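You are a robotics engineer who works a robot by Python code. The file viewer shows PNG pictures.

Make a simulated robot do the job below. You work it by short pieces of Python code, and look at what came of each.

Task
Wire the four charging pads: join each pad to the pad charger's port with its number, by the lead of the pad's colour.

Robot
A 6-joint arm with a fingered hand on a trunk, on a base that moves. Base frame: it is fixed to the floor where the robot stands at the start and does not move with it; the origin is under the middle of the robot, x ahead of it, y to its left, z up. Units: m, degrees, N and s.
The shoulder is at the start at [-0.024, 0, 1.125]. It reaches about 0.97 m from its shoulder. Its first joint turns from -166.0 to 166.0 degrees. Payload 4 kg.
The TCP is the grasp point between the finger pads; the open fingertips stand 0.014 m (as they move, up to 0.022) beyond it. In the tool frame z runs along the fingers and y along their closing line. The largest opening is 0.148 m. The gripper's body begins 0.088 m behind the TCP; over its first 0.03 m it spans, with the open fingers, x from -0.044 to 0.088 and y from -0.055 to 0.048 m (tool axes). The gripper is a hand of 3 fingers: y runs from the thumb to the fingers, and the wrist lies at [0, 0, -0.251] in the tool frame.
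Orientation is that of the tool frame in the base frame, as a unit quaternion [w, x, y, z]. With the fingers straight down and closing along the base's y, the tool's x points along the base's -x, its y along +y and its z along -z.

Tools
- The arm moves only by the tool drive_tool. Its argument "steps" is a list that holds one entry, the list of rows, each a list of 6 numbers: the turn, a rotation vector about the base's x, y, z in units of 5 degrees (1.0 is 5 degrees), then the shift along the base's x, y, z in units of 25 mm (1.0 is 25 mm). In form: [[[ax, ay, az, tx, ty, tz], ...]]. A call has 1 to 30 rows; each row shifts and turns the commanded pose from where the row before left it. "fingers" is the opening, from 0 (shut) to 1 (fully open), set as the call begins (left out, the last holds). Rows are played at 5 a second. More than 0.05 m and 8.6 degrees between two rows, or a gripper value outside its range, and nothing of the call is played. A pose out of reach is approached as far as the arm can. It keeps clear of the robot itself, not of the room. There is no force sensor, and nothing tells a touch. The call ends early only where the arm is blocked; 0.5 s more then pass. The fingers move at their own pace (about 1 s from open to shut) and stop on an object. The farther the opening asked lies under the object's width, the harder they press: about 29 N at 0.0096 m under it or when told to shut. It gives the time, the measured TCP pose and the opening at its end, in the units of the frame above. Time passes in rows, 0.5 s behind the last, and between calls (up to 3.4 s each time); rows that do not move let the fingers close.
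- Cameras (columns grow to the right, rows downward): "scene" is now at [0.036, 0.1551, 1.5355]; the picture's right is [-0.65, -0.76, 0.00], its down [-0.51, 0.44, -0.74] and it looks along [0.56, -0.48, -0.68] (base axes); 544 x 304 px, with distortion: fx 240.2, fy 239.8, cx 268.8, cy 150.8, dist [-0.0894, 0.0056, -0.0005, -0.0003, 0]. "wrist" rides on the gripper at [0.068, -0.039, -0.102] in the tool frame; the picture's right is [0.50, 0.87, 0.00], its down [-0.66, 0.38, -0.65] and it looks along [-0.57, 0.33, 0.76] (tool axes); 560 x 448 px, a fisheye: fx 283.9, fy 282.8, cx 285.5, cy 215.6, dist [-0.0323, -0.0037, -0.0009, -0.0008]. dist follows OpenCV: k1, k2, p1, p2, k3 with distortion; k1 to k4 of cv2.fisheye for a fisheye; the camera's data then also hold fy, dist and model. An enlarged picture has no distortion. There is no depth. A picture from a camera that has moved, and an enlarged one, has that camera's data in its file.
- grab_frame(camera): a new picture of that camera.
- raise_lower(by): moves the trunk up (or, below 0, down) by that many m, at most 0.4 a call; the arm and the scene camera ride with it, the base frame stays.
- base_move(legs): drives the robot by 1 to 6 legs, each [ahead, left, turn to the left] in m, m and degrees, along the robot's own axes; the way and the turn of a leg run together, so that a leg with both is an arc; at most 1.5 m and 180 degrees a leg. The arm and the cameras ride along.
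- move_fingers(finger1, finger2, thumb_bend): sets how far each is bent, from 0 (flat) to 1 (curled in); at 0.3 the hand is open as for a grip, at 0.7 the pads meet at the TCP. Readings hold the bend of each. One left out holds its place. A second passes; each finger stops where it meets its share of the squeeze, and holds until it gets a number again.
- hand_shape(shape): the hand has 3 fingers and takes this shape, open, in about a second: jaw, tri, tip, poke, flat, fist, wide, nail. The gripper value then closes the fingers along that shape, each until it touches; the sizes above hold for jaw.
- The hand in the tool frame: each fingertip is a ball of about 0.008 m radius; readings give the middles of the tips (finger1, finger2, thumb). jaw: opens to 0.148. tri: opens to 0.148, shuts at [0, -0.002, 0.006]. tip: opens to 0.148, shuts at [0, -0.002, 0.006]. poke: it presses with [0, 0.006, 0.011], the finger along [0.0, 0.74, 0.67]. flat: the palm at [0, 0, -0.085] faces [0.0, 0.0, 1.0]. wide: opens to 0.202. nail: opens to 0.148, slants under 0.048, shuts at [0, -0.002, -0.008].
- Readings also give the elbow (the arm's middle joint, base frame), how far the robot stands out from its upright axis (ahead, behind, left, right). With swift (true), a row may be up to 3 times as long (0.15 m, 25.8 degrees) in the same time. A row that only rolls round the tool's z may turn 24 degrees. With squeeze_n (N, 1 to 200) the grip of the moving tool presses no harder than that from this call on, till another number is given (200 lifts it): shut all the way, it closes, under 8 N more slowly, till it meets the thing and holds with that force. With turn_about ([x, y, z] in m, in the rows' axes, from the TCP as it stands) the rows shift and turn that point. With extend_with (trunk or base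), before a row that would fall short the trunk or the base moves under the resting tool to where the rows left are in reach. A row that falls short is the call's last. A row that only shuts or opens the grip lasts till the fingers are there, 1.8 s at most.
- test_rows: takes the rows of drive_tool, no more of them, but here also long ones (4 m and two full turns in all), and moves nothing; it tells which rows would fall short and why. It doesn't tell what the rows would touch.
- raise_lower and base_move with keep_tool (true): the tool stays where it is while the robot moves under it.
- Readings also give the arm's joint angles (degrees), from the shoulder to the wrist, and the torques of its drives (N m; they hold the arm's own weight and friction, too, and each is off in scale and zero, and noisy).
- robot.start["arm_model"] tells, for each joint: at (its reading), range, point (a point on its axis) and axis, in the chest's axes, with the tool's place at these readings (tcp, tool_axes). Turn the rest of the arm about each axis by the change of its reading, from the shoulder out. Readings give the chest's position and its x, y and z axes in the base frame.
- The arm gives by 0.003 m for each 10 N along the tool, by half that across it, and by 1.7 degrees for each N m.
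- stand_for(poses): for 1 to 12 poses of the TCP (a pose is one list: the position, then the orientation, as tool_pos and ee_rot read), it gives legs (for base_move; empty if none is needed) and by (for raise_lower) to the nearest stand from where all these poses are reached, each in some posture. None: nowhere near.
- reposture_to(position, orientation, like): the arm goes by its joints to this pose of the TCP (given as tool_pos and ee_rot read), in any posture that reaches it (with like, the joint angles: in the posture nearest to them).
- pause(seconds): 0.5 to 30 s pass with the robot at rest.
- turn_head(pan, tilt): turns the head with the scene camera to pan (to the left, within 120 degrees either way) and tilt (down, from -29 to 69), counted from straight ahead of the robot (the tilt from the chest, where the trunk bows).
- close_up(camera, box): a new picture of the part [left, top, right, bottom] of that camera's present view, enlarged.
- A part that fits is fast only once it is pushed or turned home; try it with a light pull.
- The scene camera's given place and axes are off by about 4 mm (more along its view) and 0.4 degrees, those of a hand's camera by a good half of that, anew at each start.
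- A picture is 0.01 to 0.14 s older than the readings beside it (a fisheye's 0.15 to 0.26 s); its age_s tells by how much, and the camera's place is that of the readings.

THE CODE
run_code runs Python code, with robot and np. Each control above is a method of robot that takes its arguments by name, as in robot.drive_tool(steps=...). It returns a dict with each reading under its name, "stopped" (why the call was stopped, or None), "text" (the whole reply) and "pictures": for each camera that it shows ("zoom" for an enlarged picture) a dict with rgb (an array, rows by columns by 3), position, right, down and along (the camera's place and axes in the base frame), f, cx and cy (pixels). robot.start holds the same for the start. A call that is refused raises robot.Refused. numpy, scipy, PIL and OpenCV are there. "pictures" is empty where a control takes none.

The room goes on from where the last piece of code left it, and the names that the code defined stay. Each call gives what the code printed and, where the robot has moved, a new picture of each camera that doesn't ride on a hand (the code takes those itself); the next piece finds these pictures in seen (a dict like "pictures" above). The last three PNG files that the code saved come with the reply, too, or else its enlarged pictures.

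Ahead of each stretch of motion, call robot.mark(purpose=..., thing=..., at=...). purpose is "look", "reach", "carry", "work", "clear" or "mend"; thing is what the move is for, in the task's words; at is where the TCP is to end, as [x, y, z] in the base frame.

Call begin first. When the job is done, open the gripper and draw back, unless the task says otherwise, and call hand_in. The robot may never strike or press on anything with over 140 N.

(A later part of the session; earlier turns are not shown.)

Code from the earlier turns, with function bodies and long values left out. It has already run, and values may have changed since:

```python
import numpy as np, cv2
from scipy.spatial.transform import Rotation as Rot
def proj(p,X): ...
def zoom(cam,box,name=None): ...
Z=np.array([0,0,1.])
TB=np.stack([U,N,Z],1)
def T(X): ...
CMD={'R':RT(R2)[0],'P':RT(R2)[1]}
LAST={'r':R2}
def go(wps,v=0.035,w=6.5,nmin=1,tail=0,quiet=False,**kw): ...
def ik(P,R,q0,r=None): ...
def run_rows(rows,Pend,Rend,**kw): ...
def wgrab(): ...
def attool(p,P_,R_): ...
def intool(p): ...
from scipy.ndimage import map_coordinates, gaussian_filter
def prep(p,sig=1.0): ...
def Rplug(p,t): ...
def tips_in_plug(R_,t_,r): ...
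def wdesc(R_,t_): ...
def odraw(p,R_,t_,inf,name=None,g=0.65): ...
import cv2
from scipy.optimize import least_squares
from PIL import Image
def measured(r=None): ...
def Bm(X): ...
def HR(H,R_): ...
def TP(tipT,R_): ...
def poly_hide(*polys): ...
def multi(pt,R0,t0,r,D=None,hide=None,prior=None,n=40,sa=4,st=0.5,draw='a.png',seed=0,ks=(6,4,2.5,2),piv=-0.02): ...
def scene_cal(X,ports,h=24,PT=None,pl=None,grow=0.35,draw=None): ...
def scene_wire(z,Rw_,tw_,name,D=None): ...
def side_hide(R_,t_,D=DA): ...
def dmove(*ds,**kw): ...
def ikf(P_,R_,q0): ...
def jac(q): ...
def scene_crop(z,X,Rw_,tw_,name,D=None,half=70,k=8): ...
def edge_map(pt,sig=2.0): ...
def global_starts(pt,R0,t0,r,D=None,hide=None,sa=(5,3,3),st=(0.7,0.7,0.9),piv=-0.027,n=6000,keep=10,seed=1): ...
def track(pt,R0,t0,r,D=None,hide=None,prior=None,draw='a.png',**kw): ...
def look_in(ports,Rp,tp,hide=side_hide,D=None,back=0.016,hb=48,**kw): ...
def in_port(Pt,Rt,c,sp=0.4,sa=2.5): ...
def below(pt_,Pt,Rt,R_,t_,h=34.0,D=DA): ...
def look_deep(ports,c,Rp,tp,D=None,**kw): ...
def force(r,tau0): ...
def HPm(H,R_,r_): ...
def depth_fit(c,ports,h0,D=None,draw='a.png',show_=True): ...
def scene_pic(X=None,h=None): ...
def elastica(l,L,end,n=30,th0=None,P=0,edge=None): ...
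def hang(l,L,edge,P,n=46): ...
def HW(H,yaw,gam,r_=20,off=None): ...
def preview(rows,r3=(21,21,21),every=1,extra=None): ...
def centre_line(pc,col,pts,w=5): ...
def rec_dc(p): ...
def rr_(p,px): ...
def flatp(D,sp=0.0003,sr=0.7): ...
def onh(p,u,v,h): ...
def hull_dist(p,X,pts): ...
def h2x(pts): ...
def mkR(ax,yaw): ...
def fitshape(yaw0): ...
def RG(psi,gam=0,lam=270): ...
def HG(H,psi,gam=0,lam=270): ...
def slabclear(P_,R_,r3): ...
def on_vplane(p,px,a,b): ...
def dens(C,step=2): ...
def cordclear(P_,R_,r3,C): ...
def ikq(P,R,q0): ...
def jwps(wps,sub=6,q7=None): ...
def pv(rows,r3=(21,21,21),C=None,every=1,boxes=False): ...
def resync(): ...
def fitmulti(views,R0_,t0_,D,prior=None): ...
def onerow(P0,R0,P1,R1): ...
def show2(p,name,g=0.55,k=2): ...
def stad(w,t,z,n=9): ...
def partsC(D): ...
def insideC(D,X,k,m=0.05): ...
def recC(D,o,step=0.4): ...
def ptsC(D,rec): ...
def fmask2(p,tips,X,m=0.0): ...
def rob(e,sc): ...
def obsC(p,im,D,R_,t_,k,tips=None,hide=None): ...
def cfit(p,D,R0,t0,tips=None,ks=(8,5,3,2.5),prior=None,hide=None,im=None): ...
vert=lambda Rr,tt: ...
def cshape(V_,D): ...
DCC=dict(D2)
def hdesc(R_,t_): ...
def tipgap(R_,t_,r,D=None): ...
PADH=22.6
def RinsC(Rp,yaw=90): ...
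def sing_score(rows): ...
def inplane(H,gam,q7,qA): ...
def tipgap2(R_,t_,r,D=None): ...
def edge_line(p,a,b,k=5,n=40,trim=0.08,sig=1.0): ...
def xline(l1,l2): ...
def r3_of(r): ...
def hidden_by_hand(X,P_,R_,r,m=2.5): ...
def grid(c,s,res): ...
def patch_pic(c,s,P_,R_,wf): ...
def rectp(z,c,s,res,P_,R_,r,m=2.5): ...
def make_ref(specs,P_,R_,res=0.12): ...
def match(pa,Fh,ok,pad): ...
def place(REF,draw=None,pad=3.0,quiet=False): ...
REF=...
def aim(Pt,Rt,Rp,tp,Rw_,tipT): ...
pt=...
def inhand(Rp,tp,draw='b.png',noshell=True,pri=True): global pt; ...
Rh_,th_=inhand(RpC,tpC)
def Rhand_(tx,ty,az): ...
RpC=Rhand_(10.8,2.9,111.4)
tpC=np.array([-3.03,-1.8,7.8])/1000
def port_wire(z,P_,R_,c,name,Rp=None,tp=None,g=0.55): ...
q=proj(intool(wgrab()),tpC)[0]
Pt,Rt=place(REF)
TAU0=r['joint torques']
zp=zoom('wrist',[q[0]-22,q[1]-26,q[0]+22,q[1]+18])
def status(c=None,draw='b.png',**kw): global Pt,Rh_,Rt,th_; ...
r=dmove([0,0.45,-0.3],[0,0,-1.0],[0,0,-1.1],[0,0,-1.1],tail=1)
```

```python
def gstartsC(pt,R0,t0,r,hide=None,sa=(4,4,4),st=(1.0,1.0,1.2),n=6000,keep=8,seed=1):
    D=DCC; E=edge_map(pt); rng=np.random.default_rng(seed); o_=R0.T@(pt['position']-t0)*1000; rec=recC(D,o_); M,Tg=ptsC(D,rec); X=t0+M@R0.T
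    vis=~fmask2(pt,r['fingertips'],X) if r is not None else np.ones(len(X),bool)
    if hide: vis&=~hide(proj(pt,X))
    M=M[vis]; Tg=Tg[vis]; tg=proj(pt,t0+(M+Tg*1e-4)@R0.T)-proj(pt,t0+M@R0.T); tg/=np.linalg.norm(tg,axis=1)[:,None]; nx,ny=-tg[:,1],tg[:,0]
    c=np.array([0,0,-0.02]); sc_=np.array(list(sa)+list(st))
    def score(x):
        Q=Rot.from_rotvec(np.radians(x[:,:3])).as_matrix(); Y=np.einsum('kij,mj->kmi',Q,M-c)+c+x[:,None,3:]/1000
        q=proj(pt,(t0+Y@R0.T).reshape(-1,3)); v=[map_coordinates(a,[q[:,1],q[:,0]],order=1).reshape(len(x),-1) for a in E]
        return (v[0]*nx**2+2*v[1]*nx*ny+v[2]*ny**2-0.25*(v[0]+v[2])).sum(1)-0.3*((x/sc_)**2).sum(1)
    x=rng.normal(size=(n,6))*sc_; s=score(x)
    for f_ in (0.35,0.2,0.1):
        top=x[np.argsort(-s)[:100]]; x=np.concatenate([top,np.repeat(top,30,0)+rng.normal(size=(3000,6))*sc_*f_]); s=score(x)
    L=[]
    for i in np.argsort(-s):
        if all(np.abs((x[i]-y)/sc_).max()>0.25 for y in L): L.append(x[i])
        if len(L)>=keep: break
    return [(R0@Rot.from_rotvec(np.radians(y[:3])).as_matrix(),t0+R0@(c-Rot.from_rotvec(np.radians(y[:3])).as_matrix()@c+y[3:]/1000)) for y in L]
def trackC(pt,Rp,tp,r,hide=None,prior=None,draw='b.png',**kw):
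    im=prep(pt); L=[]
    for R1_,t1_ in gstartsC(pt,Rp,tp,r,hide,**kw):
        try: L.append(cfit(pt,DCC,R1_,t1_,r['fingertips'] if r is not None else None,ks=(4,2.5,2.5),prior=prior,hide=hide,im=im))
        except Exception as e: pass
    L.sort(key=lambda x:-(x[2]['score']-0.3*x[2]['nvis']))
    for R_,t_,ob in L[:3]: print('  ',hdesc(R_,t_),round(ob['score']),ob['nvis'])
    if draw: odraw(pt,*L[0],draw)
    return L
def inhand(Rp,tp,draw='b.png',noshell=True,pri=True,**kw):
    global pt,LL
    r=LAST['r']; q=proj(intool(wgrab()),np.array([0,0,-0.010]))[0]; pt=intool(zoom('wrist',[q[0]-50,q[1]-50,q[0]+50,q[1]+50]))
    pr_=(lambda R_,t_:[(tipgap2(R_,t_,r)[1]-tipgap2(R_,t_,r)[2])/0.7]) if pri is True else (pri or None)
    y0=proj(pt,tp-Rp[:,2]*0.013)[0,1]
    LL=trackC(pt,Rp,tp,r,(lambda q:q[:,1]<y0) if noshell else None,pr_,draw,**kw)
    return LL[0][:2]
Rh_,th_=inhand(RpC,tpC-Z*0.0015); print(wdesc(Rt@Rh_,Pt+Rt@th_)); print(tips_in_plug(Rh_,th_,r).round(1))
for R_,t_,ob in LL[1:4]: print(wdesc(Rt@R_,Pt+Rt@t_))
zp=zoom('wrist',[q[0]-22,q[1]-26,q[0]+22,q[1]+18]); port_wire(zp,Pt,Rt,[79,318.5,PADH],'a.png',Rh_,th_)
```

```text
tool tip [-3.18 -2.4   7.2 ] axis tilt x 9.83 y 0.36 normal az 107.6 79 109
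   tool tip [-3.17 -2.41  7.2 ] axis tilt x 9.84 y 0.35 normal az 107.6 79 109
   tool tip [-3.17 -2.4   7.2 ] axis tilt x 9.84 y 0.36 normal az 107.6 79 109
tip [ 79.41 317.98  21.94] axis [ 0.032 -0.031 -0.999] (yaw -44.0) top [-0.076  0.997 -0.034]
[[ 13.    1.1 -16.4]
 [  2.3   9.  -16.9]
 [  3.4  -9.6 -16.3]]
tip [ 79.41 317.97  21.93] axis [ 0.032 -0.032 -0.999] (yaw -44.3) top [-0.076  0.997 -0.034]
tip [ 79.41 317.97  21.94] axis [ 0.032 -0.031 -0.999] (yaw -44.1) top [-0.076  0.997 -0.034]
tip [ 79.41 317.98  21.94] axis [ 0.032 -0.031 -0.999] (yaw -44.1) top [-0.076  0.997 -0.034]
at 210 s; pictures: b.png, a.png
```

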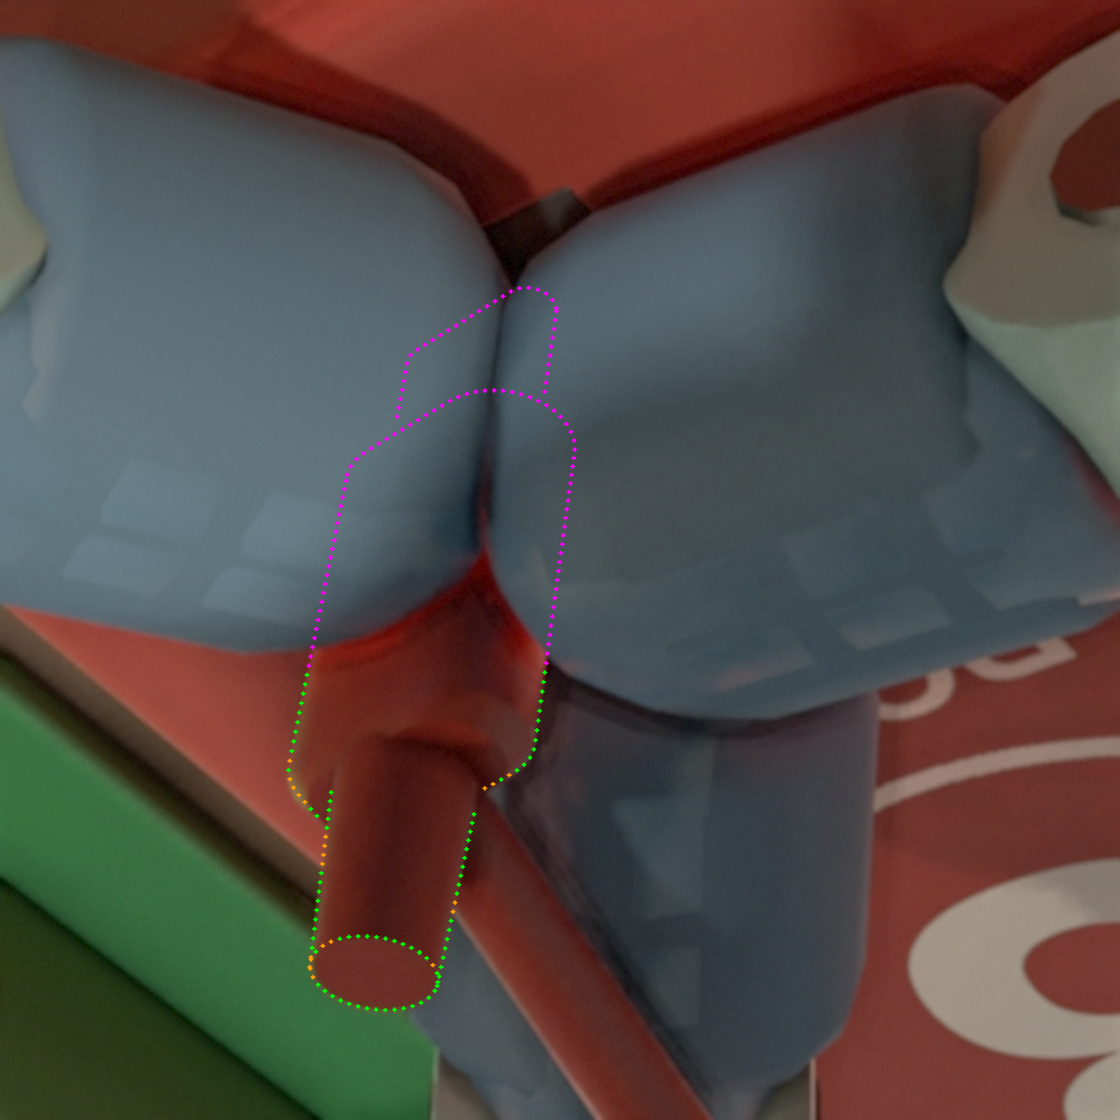

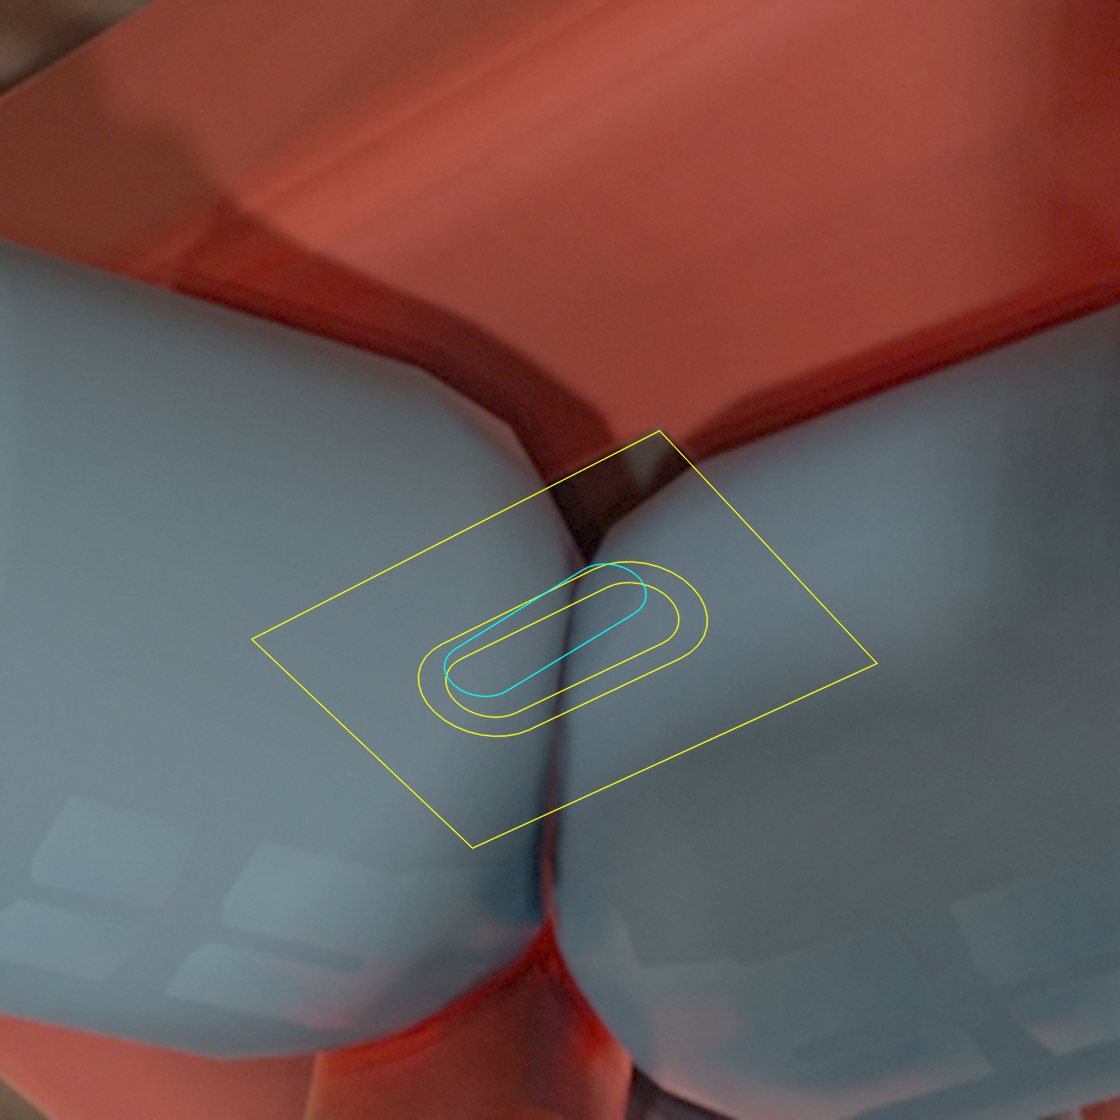

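```python
def about(X,rotT,dT=(0,0,0),start=None):
    """commanded pose after turning (deg, table axes) about the true point X and shifting dT mm"""
    P0,R0=start or (CMD['P'],CMD['R']); dR_=Rot.from_rotvec(np.radians(TB@np.array(rotT,float))).as_matrix(); arm_=Pt-X
    return P0+(dR_@arm_-arm_)+TB@np.array(dT,float)/1000,dR_@R0
def rows_of(poses,tail=0):
    out=[];P0,R0=CMD['P'],CMD['R']
    for P1,R1 in poses: out.append(onerow(P0,R0,P1,R1)); P0,R0=P1,R1
    return out+[[0.]*6]*tail
def goto(poses,tail=1,**kw): return run_rows(rows_of(poses,tail),*poses[-1],**kw)
X=Pt+Rt@th_
r=goto([about(X,[0,0,-1],[0,0,1.2]),about(X,[0,0,-2.5],[-0.3,0.5,1.4]),about(X,[0,0,-2.5],[-0.4,1.1,1.2]),about(X,[0,0,-2.5],[-0.4,1.1,0.2]),about(X,[0,0,-2.5],[-0.4,1.1,-0.8])])
RpC,tpC=Rh_,th_
status()
```

```text
t 211.0 tcp(T) [ 74.0734 323.2531  26.4   ] err mm(T) [0.7373 0.583  1.5775] rot err [ 0.0515 -0.4219  0.0599] stopped None
 bend [0.76, 0.75, 0.62] tips [[0.0059, 0.0022, -0.011], [-0.0061, 0.007, -0.0102], [0.0005, -0.0096, -0.009]] 
 q [-17.2, 75.7, 0.0, 23.6, -13.7, 76.2, 0.4] tau [2.14, -26.01, 0.21, -6.4, -0.43, -0.36, -0.15]
place: true-read [-0.7  -3.58  1.21] true-cmd [ 0.03 -3.    2.79] rot [ 0.29 -0.01 -0.15] sd [0.08 0.07 0.1 ]
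    [('screw', 0.89, 1.0, [0.01, 0.03]), ('g1', 0.95, 1.0, [-0.01, -0.01]), ('c1', 0.84, 1.0, [0.01, -0.06]), ('p1', 0.89, 1.0, [-0.11, 0.06]), ('knot', 0.76, 1.0, [0.01, -0.02])]
   tool tip [-4.03 -3.14  7.12] axis tilt x 7.90 y -3.03 normal az 105.8 82 112
   tool tip [-4.03 -3.14  7.12] axis tilt x 7.89 y -3.03 normal az 105.8 82 112
   tool tip [-4.02 -3.15  7.12] axis tilt x 7.91 y -3.04 normal az 105.8 82 112
tip [ 79.54 318.23  21.56] axis [ 0.086 -0.077 -0.993] (yaw -41.6) top [-0.056  0.995 -0.082]
 rigid: [ 78.53 318.63  21.28] force [ 2.2 -1.   1.7]
at 211 s; pictures: scene, b.png
```

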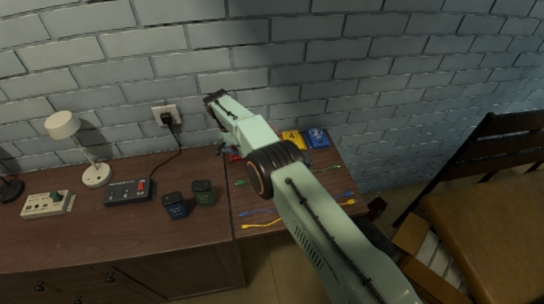

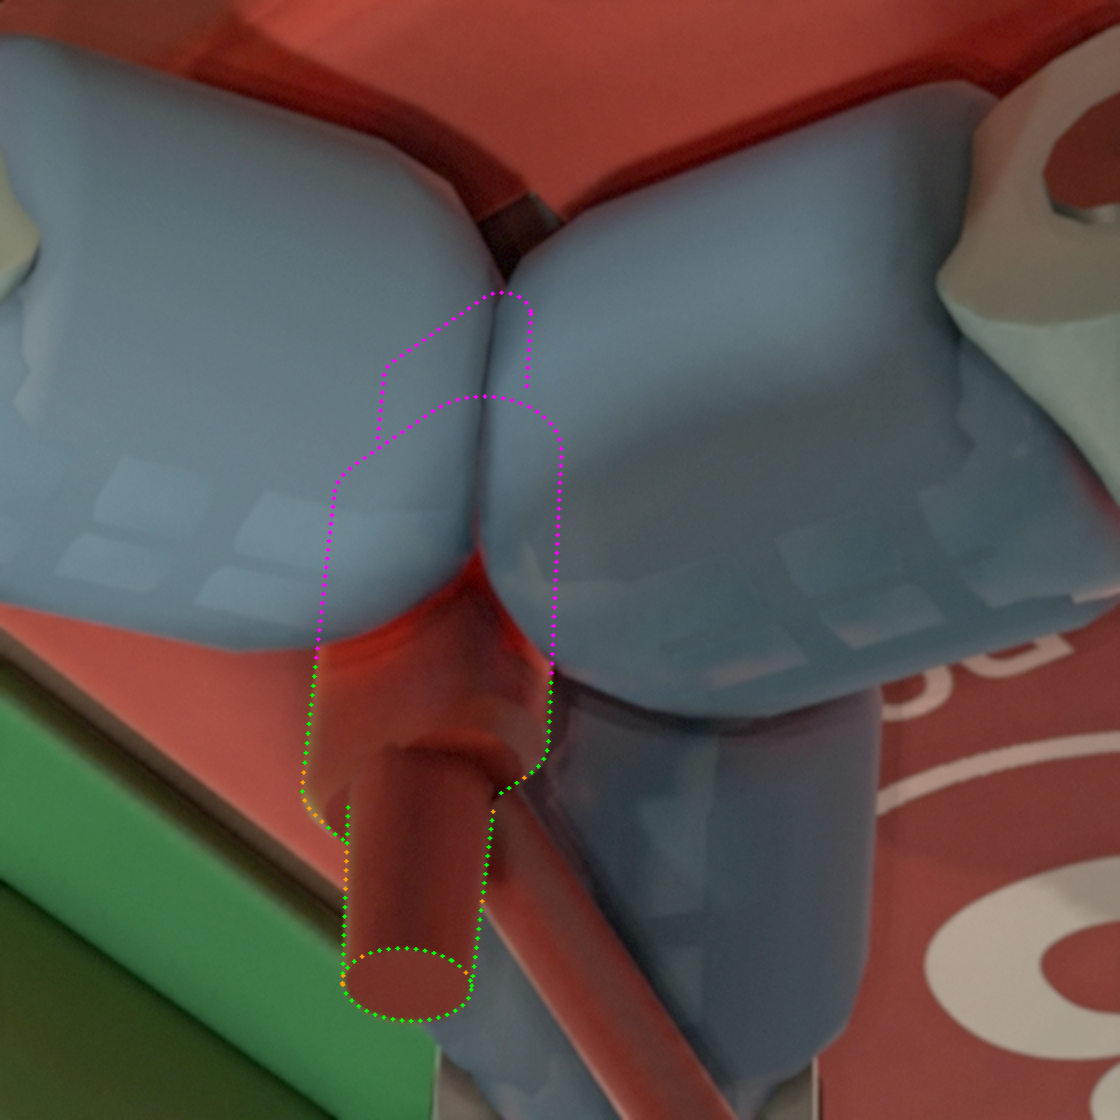

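```python
robot.mark(purpose='mend',thing="red lead's small plug at pad 3",at=[float(x) for x in CMD['P']+Z*0.005])
RpC,tpC=Rh_,th_
r=dmove([0,0,2.0],[0,0,2.0],[0,0,1.2],tail=2); status()
zp=zoom('wrist',[q[0]-22,q[1]-26,q[0]+22,q[1]+18]); port_wire(zp,Pt,Rt,[79,318.5,PADH],'a.png',Rh_,th_,g=0.45)
```

```text
t 212.1 tcp(T) [ 73.8956 322.4668  29.3   ] err mm(T) [ 0.5595 -0.2034 -0.7225] rot err [ 0.2045 -0.3706  0.0749] stopped None
 bend [0.76, 0.75, 0.62] tips [[0.0059, 0.0022, -0.011], [-0.0055, 0.0078, -0.0102], [0.0005, -0.0096, -0.009]] 
 q [-17.1, 75.0, 0.0, 24.3, -13.7, 76.1, 0.3] tau [0.43, -26.83, 0.63, -7.12, -0.17, -0.13, -0.1]
place: true-read [-0.33 -1.88  1.  ] true-cmd [ 0.23 -2.08  0.28] rot [ 0.19 -0.02 -0.06] sd [0.08 0.07 0.1 ]
    [('screw', 0.87, 1.0, [0.01, 0.04]), ('g1', 0.95, 1.0, [0.0, -0.01]), ('c1', 0.83, 1.0, [0.02, -0.07]), ('p1', 0.88, 1.0, [-0.16, 0.07]), ('knot', 0.76, 1.0, [-0.0, -0.03])]
   tool tip [-4.99 -3.99  6.29] axis tilt x 5.07 y -6.42 normal az 108.9 86 116
   tool tip [-4.74 -3.66  6.51] axis tilt x 5.96 y -5.97 normal az 105.7 85 117
   tool tip [-4.77 -3.65  6.5 ] axis tilt x 5.89 y -5.94 normal az 105.7 85 117
tip [ 80.74 318.68  25.27] axis [ 0.151 -0.114 -0.982] (yaw -37.2) top [ 0.003  0.993 -0.115]
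 rigid: [ 79.73 319.16  24.23] force [ 0.4  0.1 -1. ]
at 212 s; pictures: scene, b.png, a.png
```

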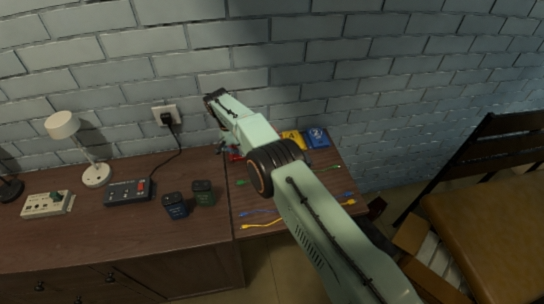

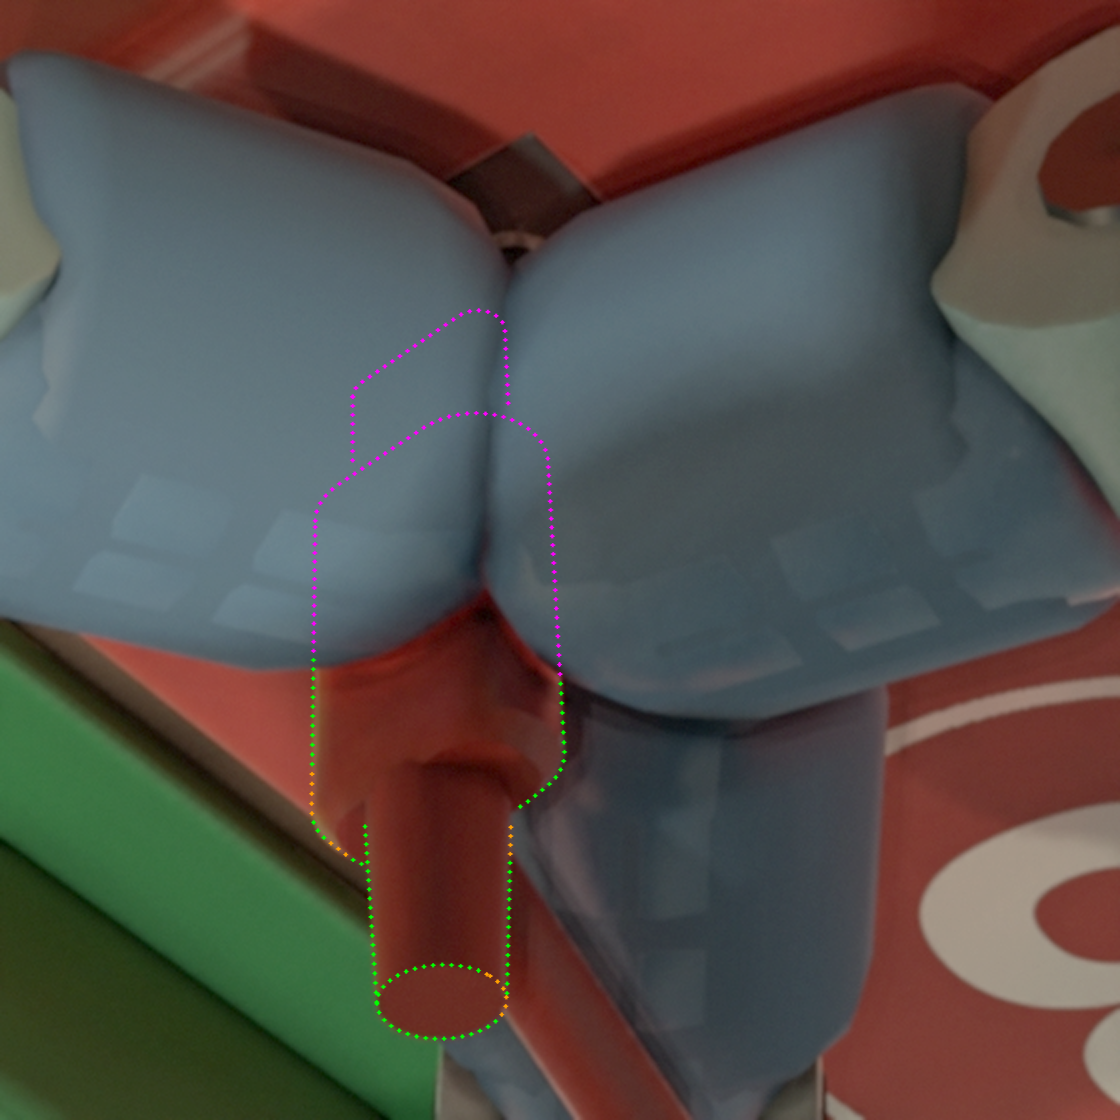

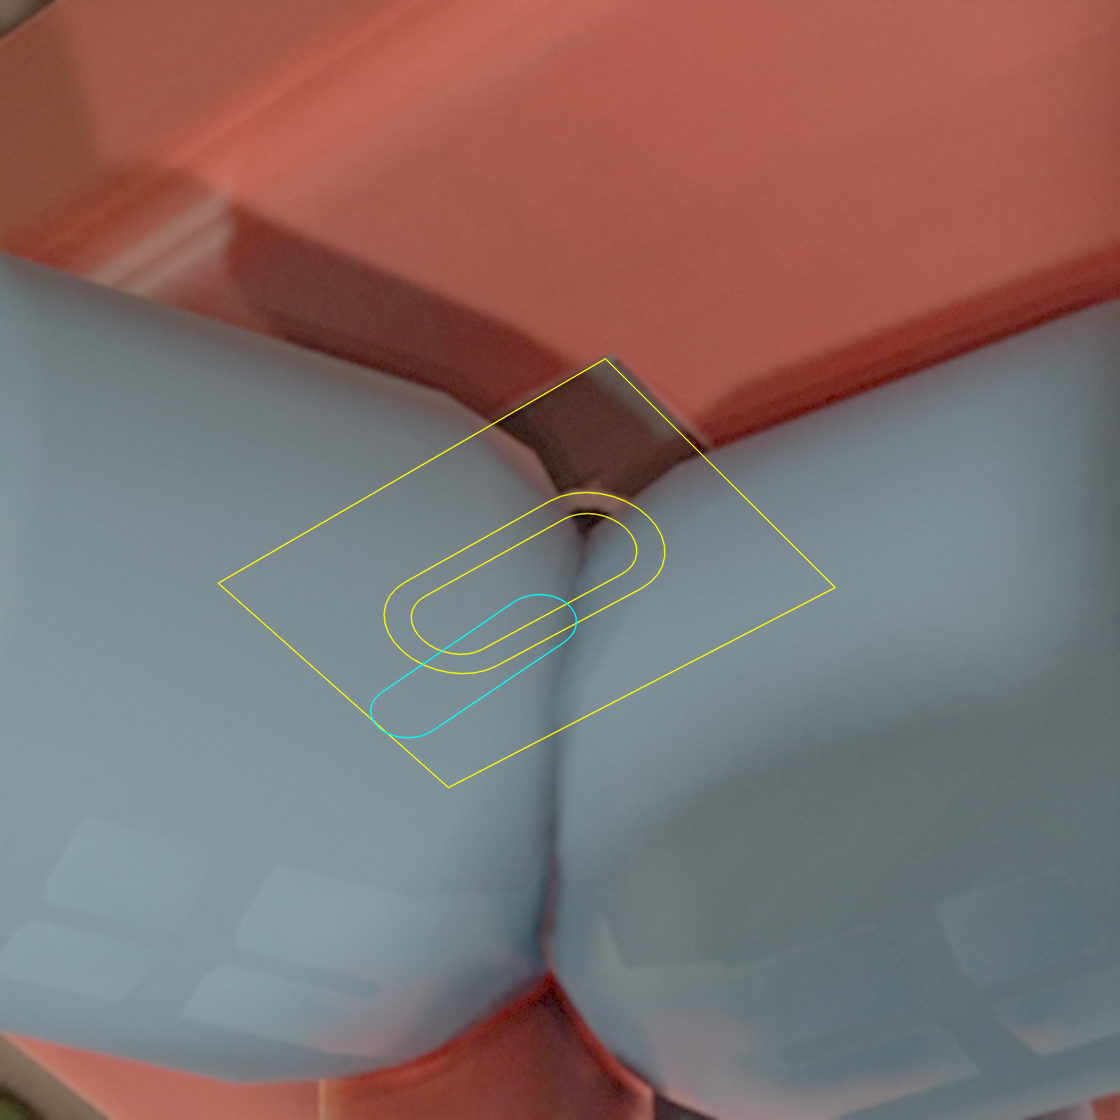

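```python
RpC,tpC=Rh_,th_; print(tips_in_plug(Rh_,th_,r).round(1))
g=aim(Pt,Rt,RpC,tpC,RinsC(RpC,90),[79,318.7,PADH+3.0]); print(ik(*g,LAST['r']['joint angles']))
r=go([g],v=0.008,w=4,tail=2,squeeze_n=6); status()
print(tips_in_plug(Rh_,th_,r).round(1))
zp=zoom('wrist',[q[0]-22,q[1]-26,q[0]+22,q[1]+18]); port_wire(zp,Pt,Rt,[79,318.5,PADH],'a.png',Rh_,th_,g=0.45)
```

```text
[[ 13.1  -0.  -16.8]
 [  4.2   9.  -17.7]
 [  4.   -9.1 -14. ]]
(array([-14.9,  61.8,   0. ,  51.4,  -7.5,  53.1,  -0.5]), 0.0)
t 213.6 tcp(T) [ 73.2554 322.1665  30.4   ] err mm(T) [ 0.7956  0.0851 -1.1576] rot err [ 0.0803 -0.0323 -0.1644] stopped None
 bend [0.76, 0.74, 0.62] tips [[0.0063, 0.0018, -0.0097], [-0.0057, 0.0076, -0.0085], [0.0005, -0.0096, -0.009]] 
 q [-14.8, 61.7, 0.0, 51.8, -7.7, 52.6, -0.2] tau [0.33, -26.66, 0.17, -6.9, -0.1, -0.27, -0.09]
place: true-read [-0.3  -2.21  1.92] true-cmd [ 0.5  -2.12  0.76] rot [ 0.22 -0.06  0.  ] sd [0.07 0.07 0.09]
    [('screw', 0.97, 1.0, [0.04, 0.08]), ('flange', 0.95, 1.0, [-0.12, -0.14]), ('g1', 0.95, 1.0, [0.03, -0.04]), ('c1', 0.87, 1.0, [0.05, 0.01]), ('p1', 0.96, 1.0, [-0.09, 0.03]), ('knot', 0.74, 1.0, [0.02, -0.01])]
   tool tip [-4.7  -3.98  6.68] axis tilt x 5.01 y -6.22 normal az 109.3 87 116
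   tool tip [-4.7  -3.98  6.68] axis tilt x 5.02 y -6.22 normal az 109.3 87 116
   tool tip [-4.79 -3.95  6.66] axis tilt x 4.80 y -6.12 normal az 109.2 87 116
tip [ 78.98 318.61  25.65] axis [-0.005  0.002 -1.   ] (yaw 157.7) top [0.009 1.    0.002]
 rigid: [ 79.24 318.64  26.06] force [0.8 0.5 0.1]
[[ 13.   -0.3 -15.9]
 [  3.7   9.2 -16.4]
 [  3.7  -9.  -14.5]]
at 214 s; pictures: scene, b.png, a.png
```

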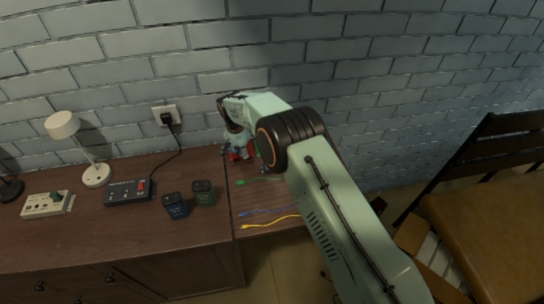

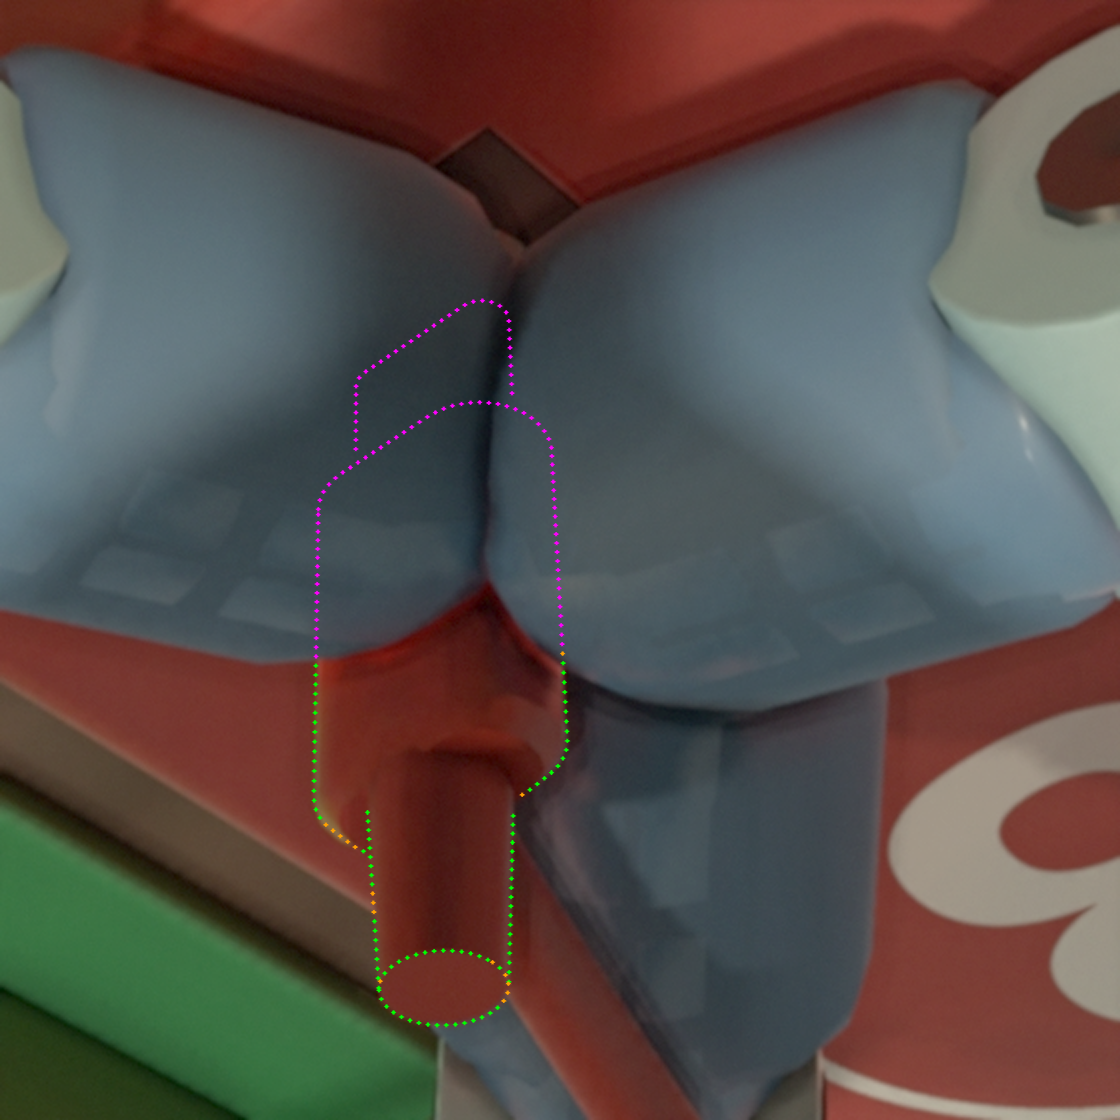

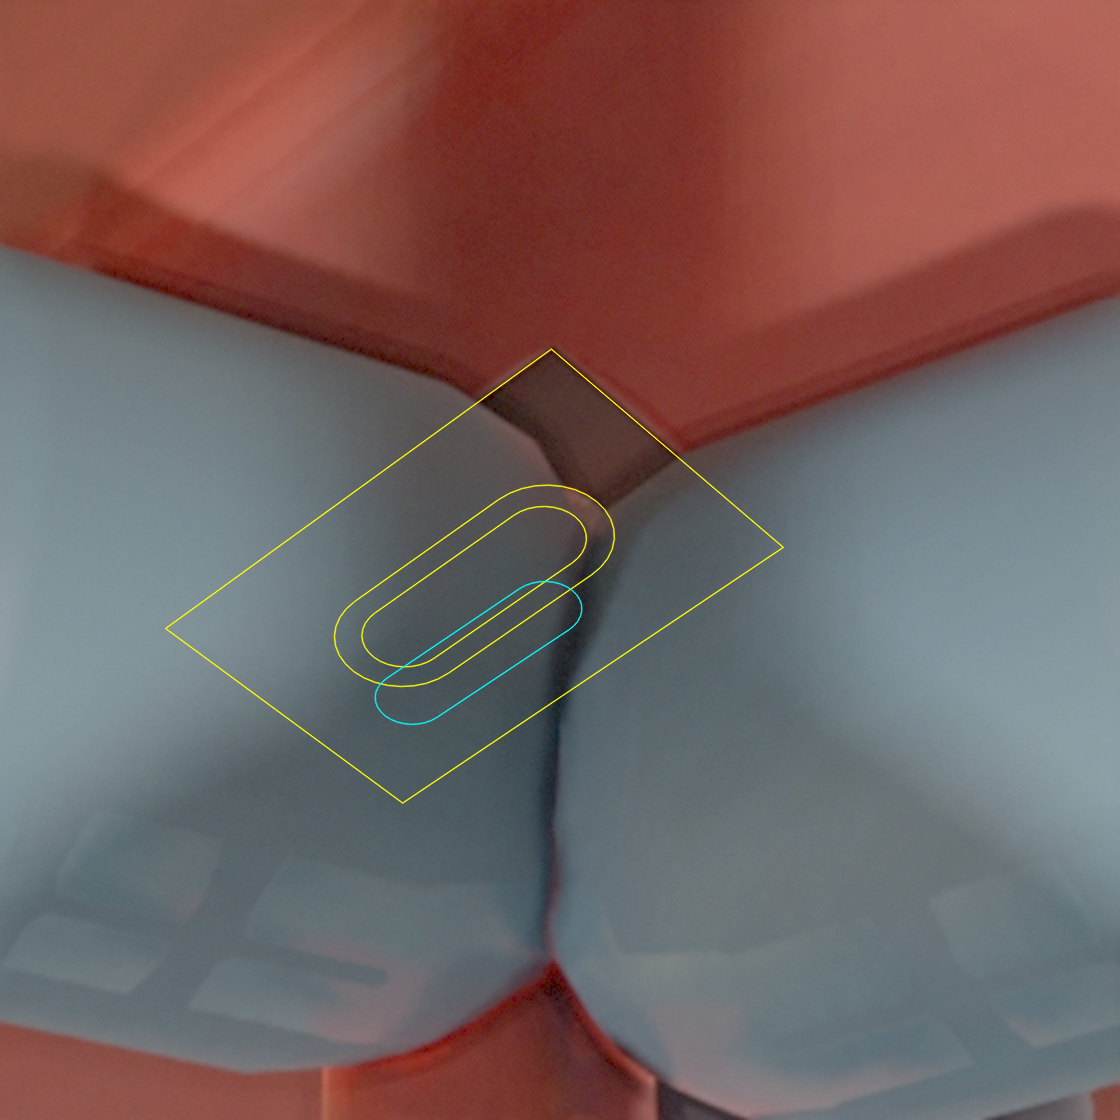

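```python
robot.mark(purpose='work',thing="red lead's small plug into pad 3",at=[float(x) for x in CMD['P']-Z*0.011])
RpC,tpC=Rh_,th_
r=dmove([0.1,0.5,-1.0],[0,0,-1.0],[0,0,-0.6],tail=2); status(); TAU0=r['joint torques']
```

```text
t 214.7 tcp(T) [ 72.8144 322.2408  29.9   ] err mm(T) [ 0.2546 -0.3406  0.9424] rot err [ 0.0803 -0.0323 -0.1644] stopped None
 bend [0.76, 0.74, 0.62] tips [[0.0063, 0.0018, -0.0097], [-0.0057, 0.0076, -0.0085], [0.0005, -0.0096, -0.009]] 
 q [-14.8, 62.1, 0.0, 51.4, -7.7, 52.6, -0.2] tau [0.44, -27.09, 0.57, -6.97, -0.09, -0.47, -0.1]
place: true-read [ 0.06 -2.3   0.05] true-cmd [ 0.32 -2.64  0.99] rot [ 0.31 -0.01 -0.01] sd [0.07 0.07 0.09]
    [('screw', 0.97, 1.0, [0.06, 0.11]), ('flange', 0.95, 1.0, [-0.11, -0.19]), ('g1', 0.95, 1.0, [0.01, -0.02]), ('c1', 0.84, 1.0, [0.07, 0.01]), ('p1', 0.96, 1.0, [-0.15, 0.02]), ('knot', 0.74, 1.0, [0.01, -0.01])]
   tool tip [-4.79 -4.45  6.72] axis tilt x 5.19 y -7.89 normal az 109.9 91 118
   tool tip [-4.78 -4.45  6.71] axis tilt x 5.19 y -7.89 normal az 109.9 91 118
   tool tip [-4.9  -4.41  6.69] axis tilt x 4.91 y -7.79 normal az 109.7 91 117
tip [ 79.13 318.19  23.18] axis [ 0.    -0.025 -1.   ] (yaw -89.1) top [ 0.021  0.999 -0.025]
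 rigid: [ 78.89 318.6   23.27] force [1.5 0.8 0.4]
at 215 s; pictures: scene, b.png
```

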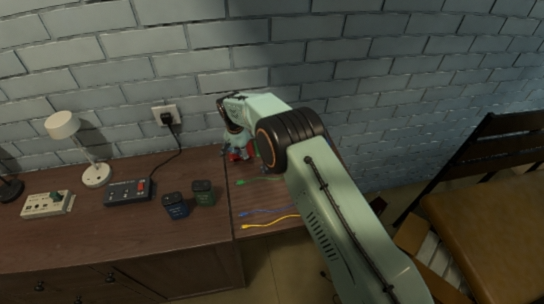

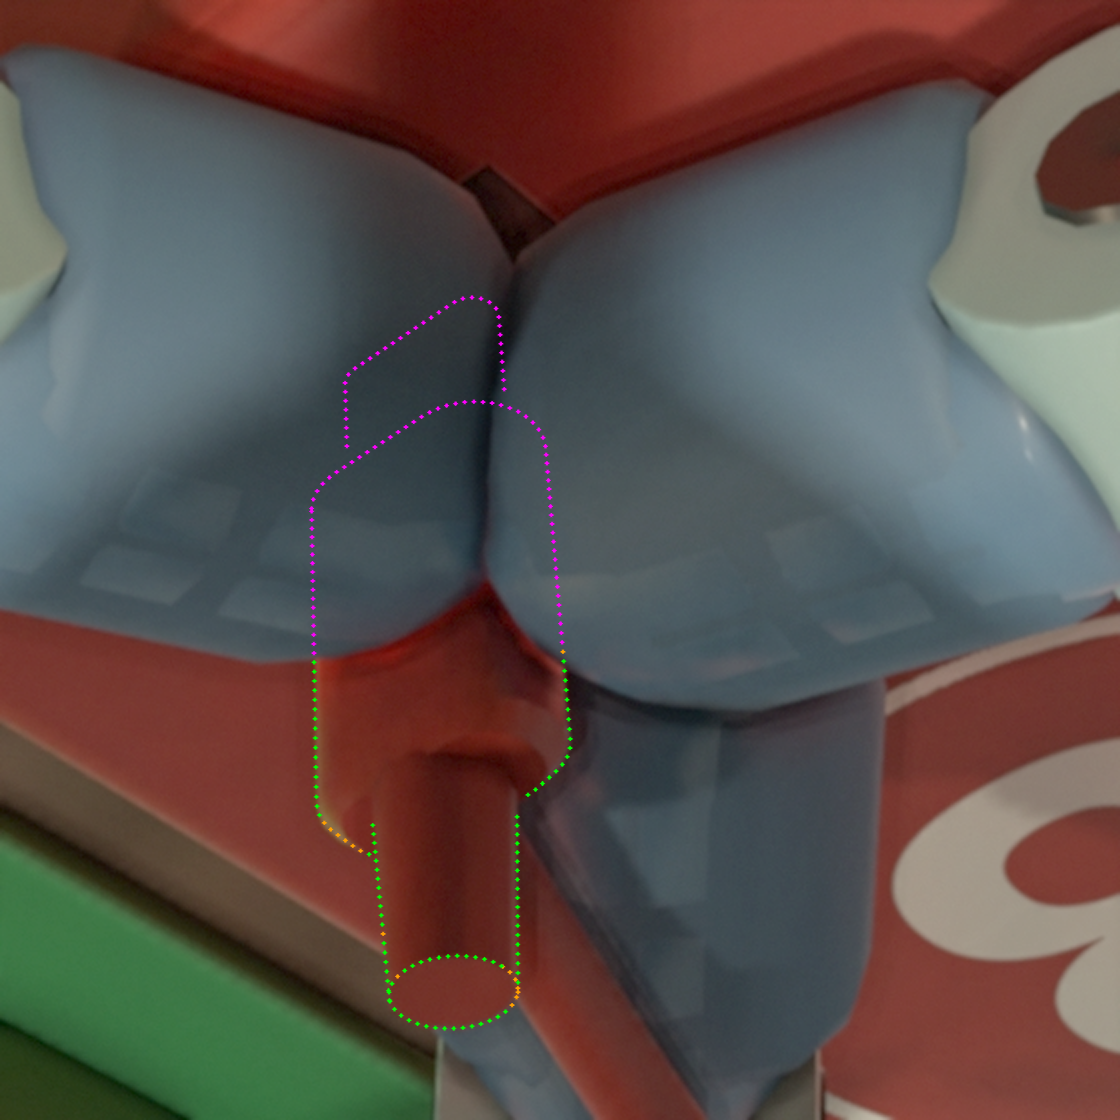

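```python
RpC,tpC=Rh_,th_
r=dmove([0,1.15,0],[0,0.1,-1.0],[0,0.1,-1.4],[0,0,-1.4],tail=1); status()
```

```text
t 215.8 tcp(T) [ 73.1994 323.7179  25.7   ] err mm(T) [ 0.6395 -0.2135  0.5424] rot err [ 0.0803 -0.0323 -0.1644] stopped None
 bend [0.76, 0.74, 0.62] tips [[0.0063, 0.0018, -0.0097], [-0.0057, 0.0076, -0.0085], [0.0005, -0.0096, -0.009]] 
 q [-14.8, 62.6, 0.0, 50.8, -7.7, 52.8, -0.2] tau [1.26, -25.39, 0.53, -6.53, -0.43, -1.15, -0.08]
place: true-read [-0.1  -2.64  2.14] true-cmd [ 0.54 -2.86  2.68] rot [-0.03  0.27  0.06] sd [0.11 0.22 0.35]
    [('screw', 0.96, 1.0, [0.03, 0.06]), ('flange', 0.95, 1.0, [-0.09, -0.14]), ('knot', 0.74, 1.0, [0.08, 0.0])]
   tool tip [-4.79 -4.94  6.62] axis tilt x 6.16 y -9.48 normal az 110.3 89 118
   tool tip [-4.79 -4.94  6.62] axis tilt x 6.15 y -9.48 normal az 110.3 89 118
   tool tip [-4.79 -4.94  6.63] axis tilt x 6.16 y -9.48 normal az 110.3 89 118
tip [ 79.47 318.83  21.1 ] axis [-0.012 -0.063 -0.998] (yaw -100.6) top [ 0.026  0.998 -0.063]
 rigid: [ 79.32 319.3   21.06] force [3.5 0.6 4.5]
at 216 s; pictures: scene, b.png
```

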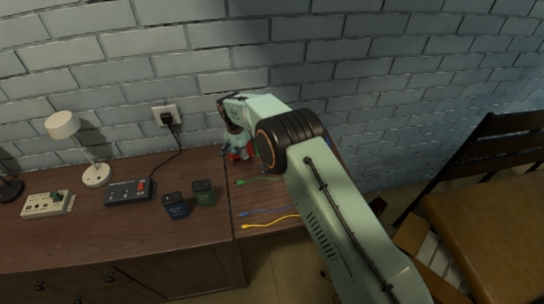

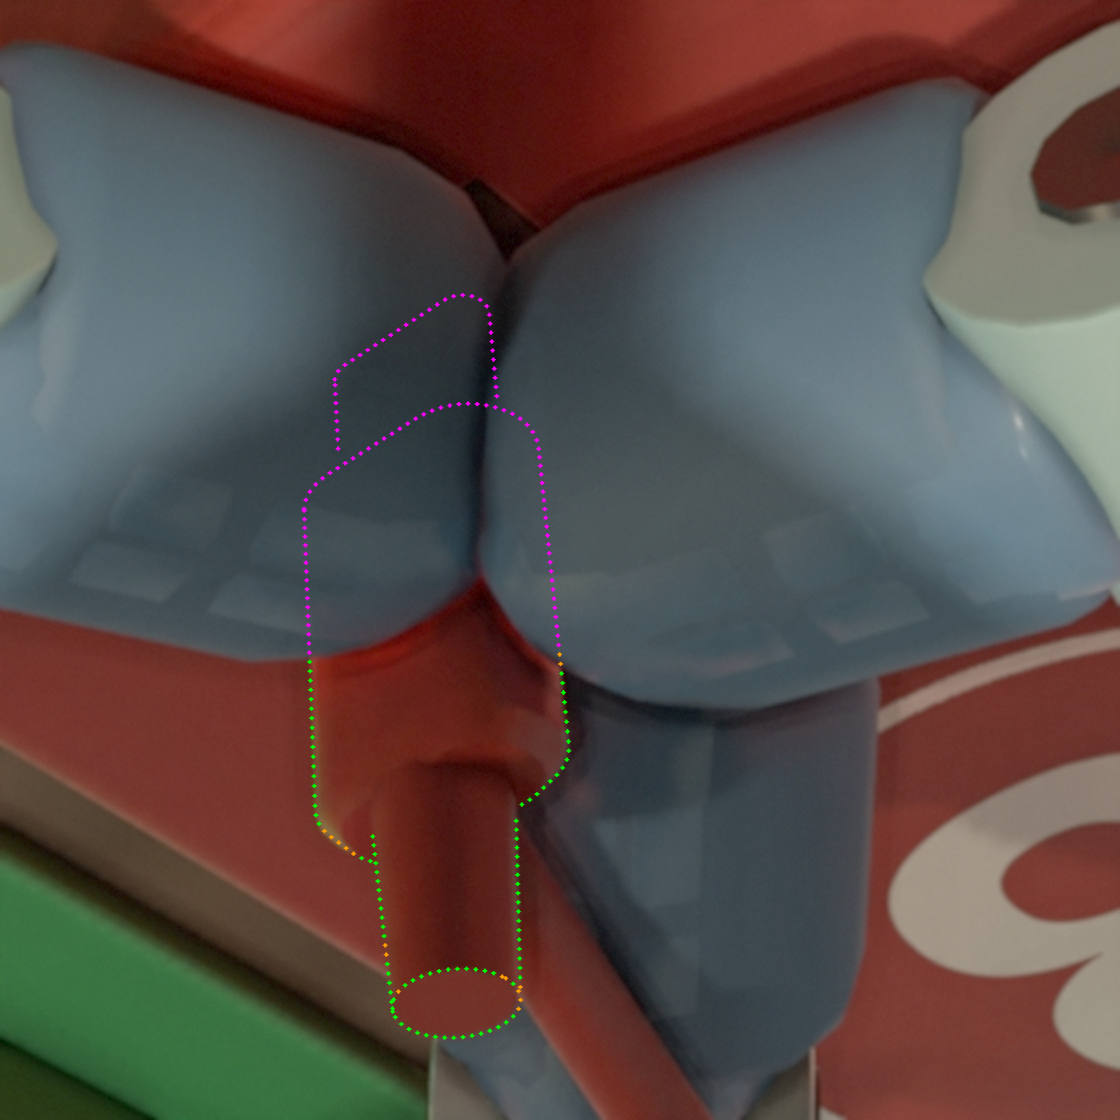

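```python
def place(REF,draw=None,pad=3.0,quiet=False):
    r=LAST['r']; Pm_,Rm_=measured(); P0=0.5*(Pm_+REF['dPm'])+0.5*(CMD['P']+REF['dP']); R0=REF['dR']@Rm_; P_,R_=P0,R0; wf=wgrab(); zs_={}
    for it,pd in enumerate((pad,2.4,0.96)):
        ob=[]; tiles=[]
        for pa in REF['p']:
            pd=round(pd/pa['res'])*pa['res']; s2=(pa['s'][0]+pd,pa['s'][1]+pd)
            if it==0: zs_[pa['nm']]=patch_pic(pa['c'],s2,P_,R_,wf)
            if zs_[pa['nm']] is None: continue
            Fh,ok,I=rectp(zs_[pa['nm']],pa['c'],s2,pa['res'],P_,R_,r,1.0); m=match(pa,Fh,ok,pd)
            tiles.append((np.exp(I)-12).clip(0,255).astype(np.uint8)[::-1]//np.where(ok[::-1],1,2)[...,None].astype(np.uint8))
            if m is None or m[1]<0.55: continue
            X=Bm(pa['c']+np.r_[m[0],0])[0]; ob.append((pa,R_.T@(X-P_),m))
        oc=intool(pt)['position']
        def resid(x):
            Rr=Rot.from_rotvec(np.radians(x[3:])).as_matrix()@R0; Pp=P0+TB@x[:3]/1000; out=[]
            for pa,Xt,m in ob:
                o_=Pp+Rr@oc; d_=Rr@(Xt-oc); Xc=Bm(pa['c'])[0]; Y=o_+d_*((Xc[2]-o_[2])/d_[2]); out.append(((Y-Xc)@TB)[:2]*1000)
            return Pp,Rr,out
        def f(x):
            out=resid(x)[2]; return np.r_[np.concatenate([rob((e@m[3])/(0.03 if pa['nm']=='port' else 0.06)*min(1,m[2]*1.5),2.0) for e,(pa,_,m) in zip(out,ob)]),x[:2]/1.5,x[2]/1.5,x[3:]/0.2]
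        s=least_squares(f,np.zeros(6)); P_,R_,out=resid(s.x)
    if not quiet:
        print('place: true-read',((P_-Pm_)@TB*1000).round(2),'true-cmd',((P_-CMD['P'])@TB*1000).round(2),'rot',(s.x[3:]@TB).round(2),'sd',np.sqrt(np.diag(np.linalg.inv(s.jac.T@s.jac)))[:3].round(2))
        print('   ',[(pa['nm'],round(m[1],2),e.round(2).tolist()) for e,(pa,_,m) in zip(out,ob)])
    if draw:
        H_=max(t.shape[0] for t in tiles); Image.fromarray(np.hstack([np.pad(t,((0,H_-t.shape[0]),(0,4),(0,0))) for t in tiles])).save(draw)
    return P_,R_
Pt,Rt=place(REF,'c.png'); print(wdesc(Rt@Rh_,Pt+Rt@th_))
zp=zoom('wrist',[q[0]-22,q[1]-26,q[0]+22,q[1]+18]); port_wire(zp,Pt,Rt,[79,318.5,PADH],'a.png',Rh_,th_,g=0.45)
zs=scene_pic(Bm([79,318,30])[0],20); show2(zs,'b.png',0.7)
```

```text
place: true-read [-0.28 -3.03  2.76] true-cmd [ 0.36 -3.25  3.3 ] rot [ 0.29 -0.03 -0.04] sd [0.07 0.07 0.09]
    [('screw', 0.97, [0.05, 0.12]), ('flange', 0.95, [-0.12, -0.14]), ('g1', 0.95, [0.02, -0.03]), ('c1', 0.81, [0.06, 0.01]), ('p1', 0.95, [-0.12, 0.03]), ('knot', 0.73, [0.02, -0.01])]
tip [ 79.33 318.46  21.74] axis [-0.007 -0.057 -0.998] (yaw -96.5) top [ 0.029  0.998 -0.058]
at 216 s; pictures: c.png, a.png, b.png
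```

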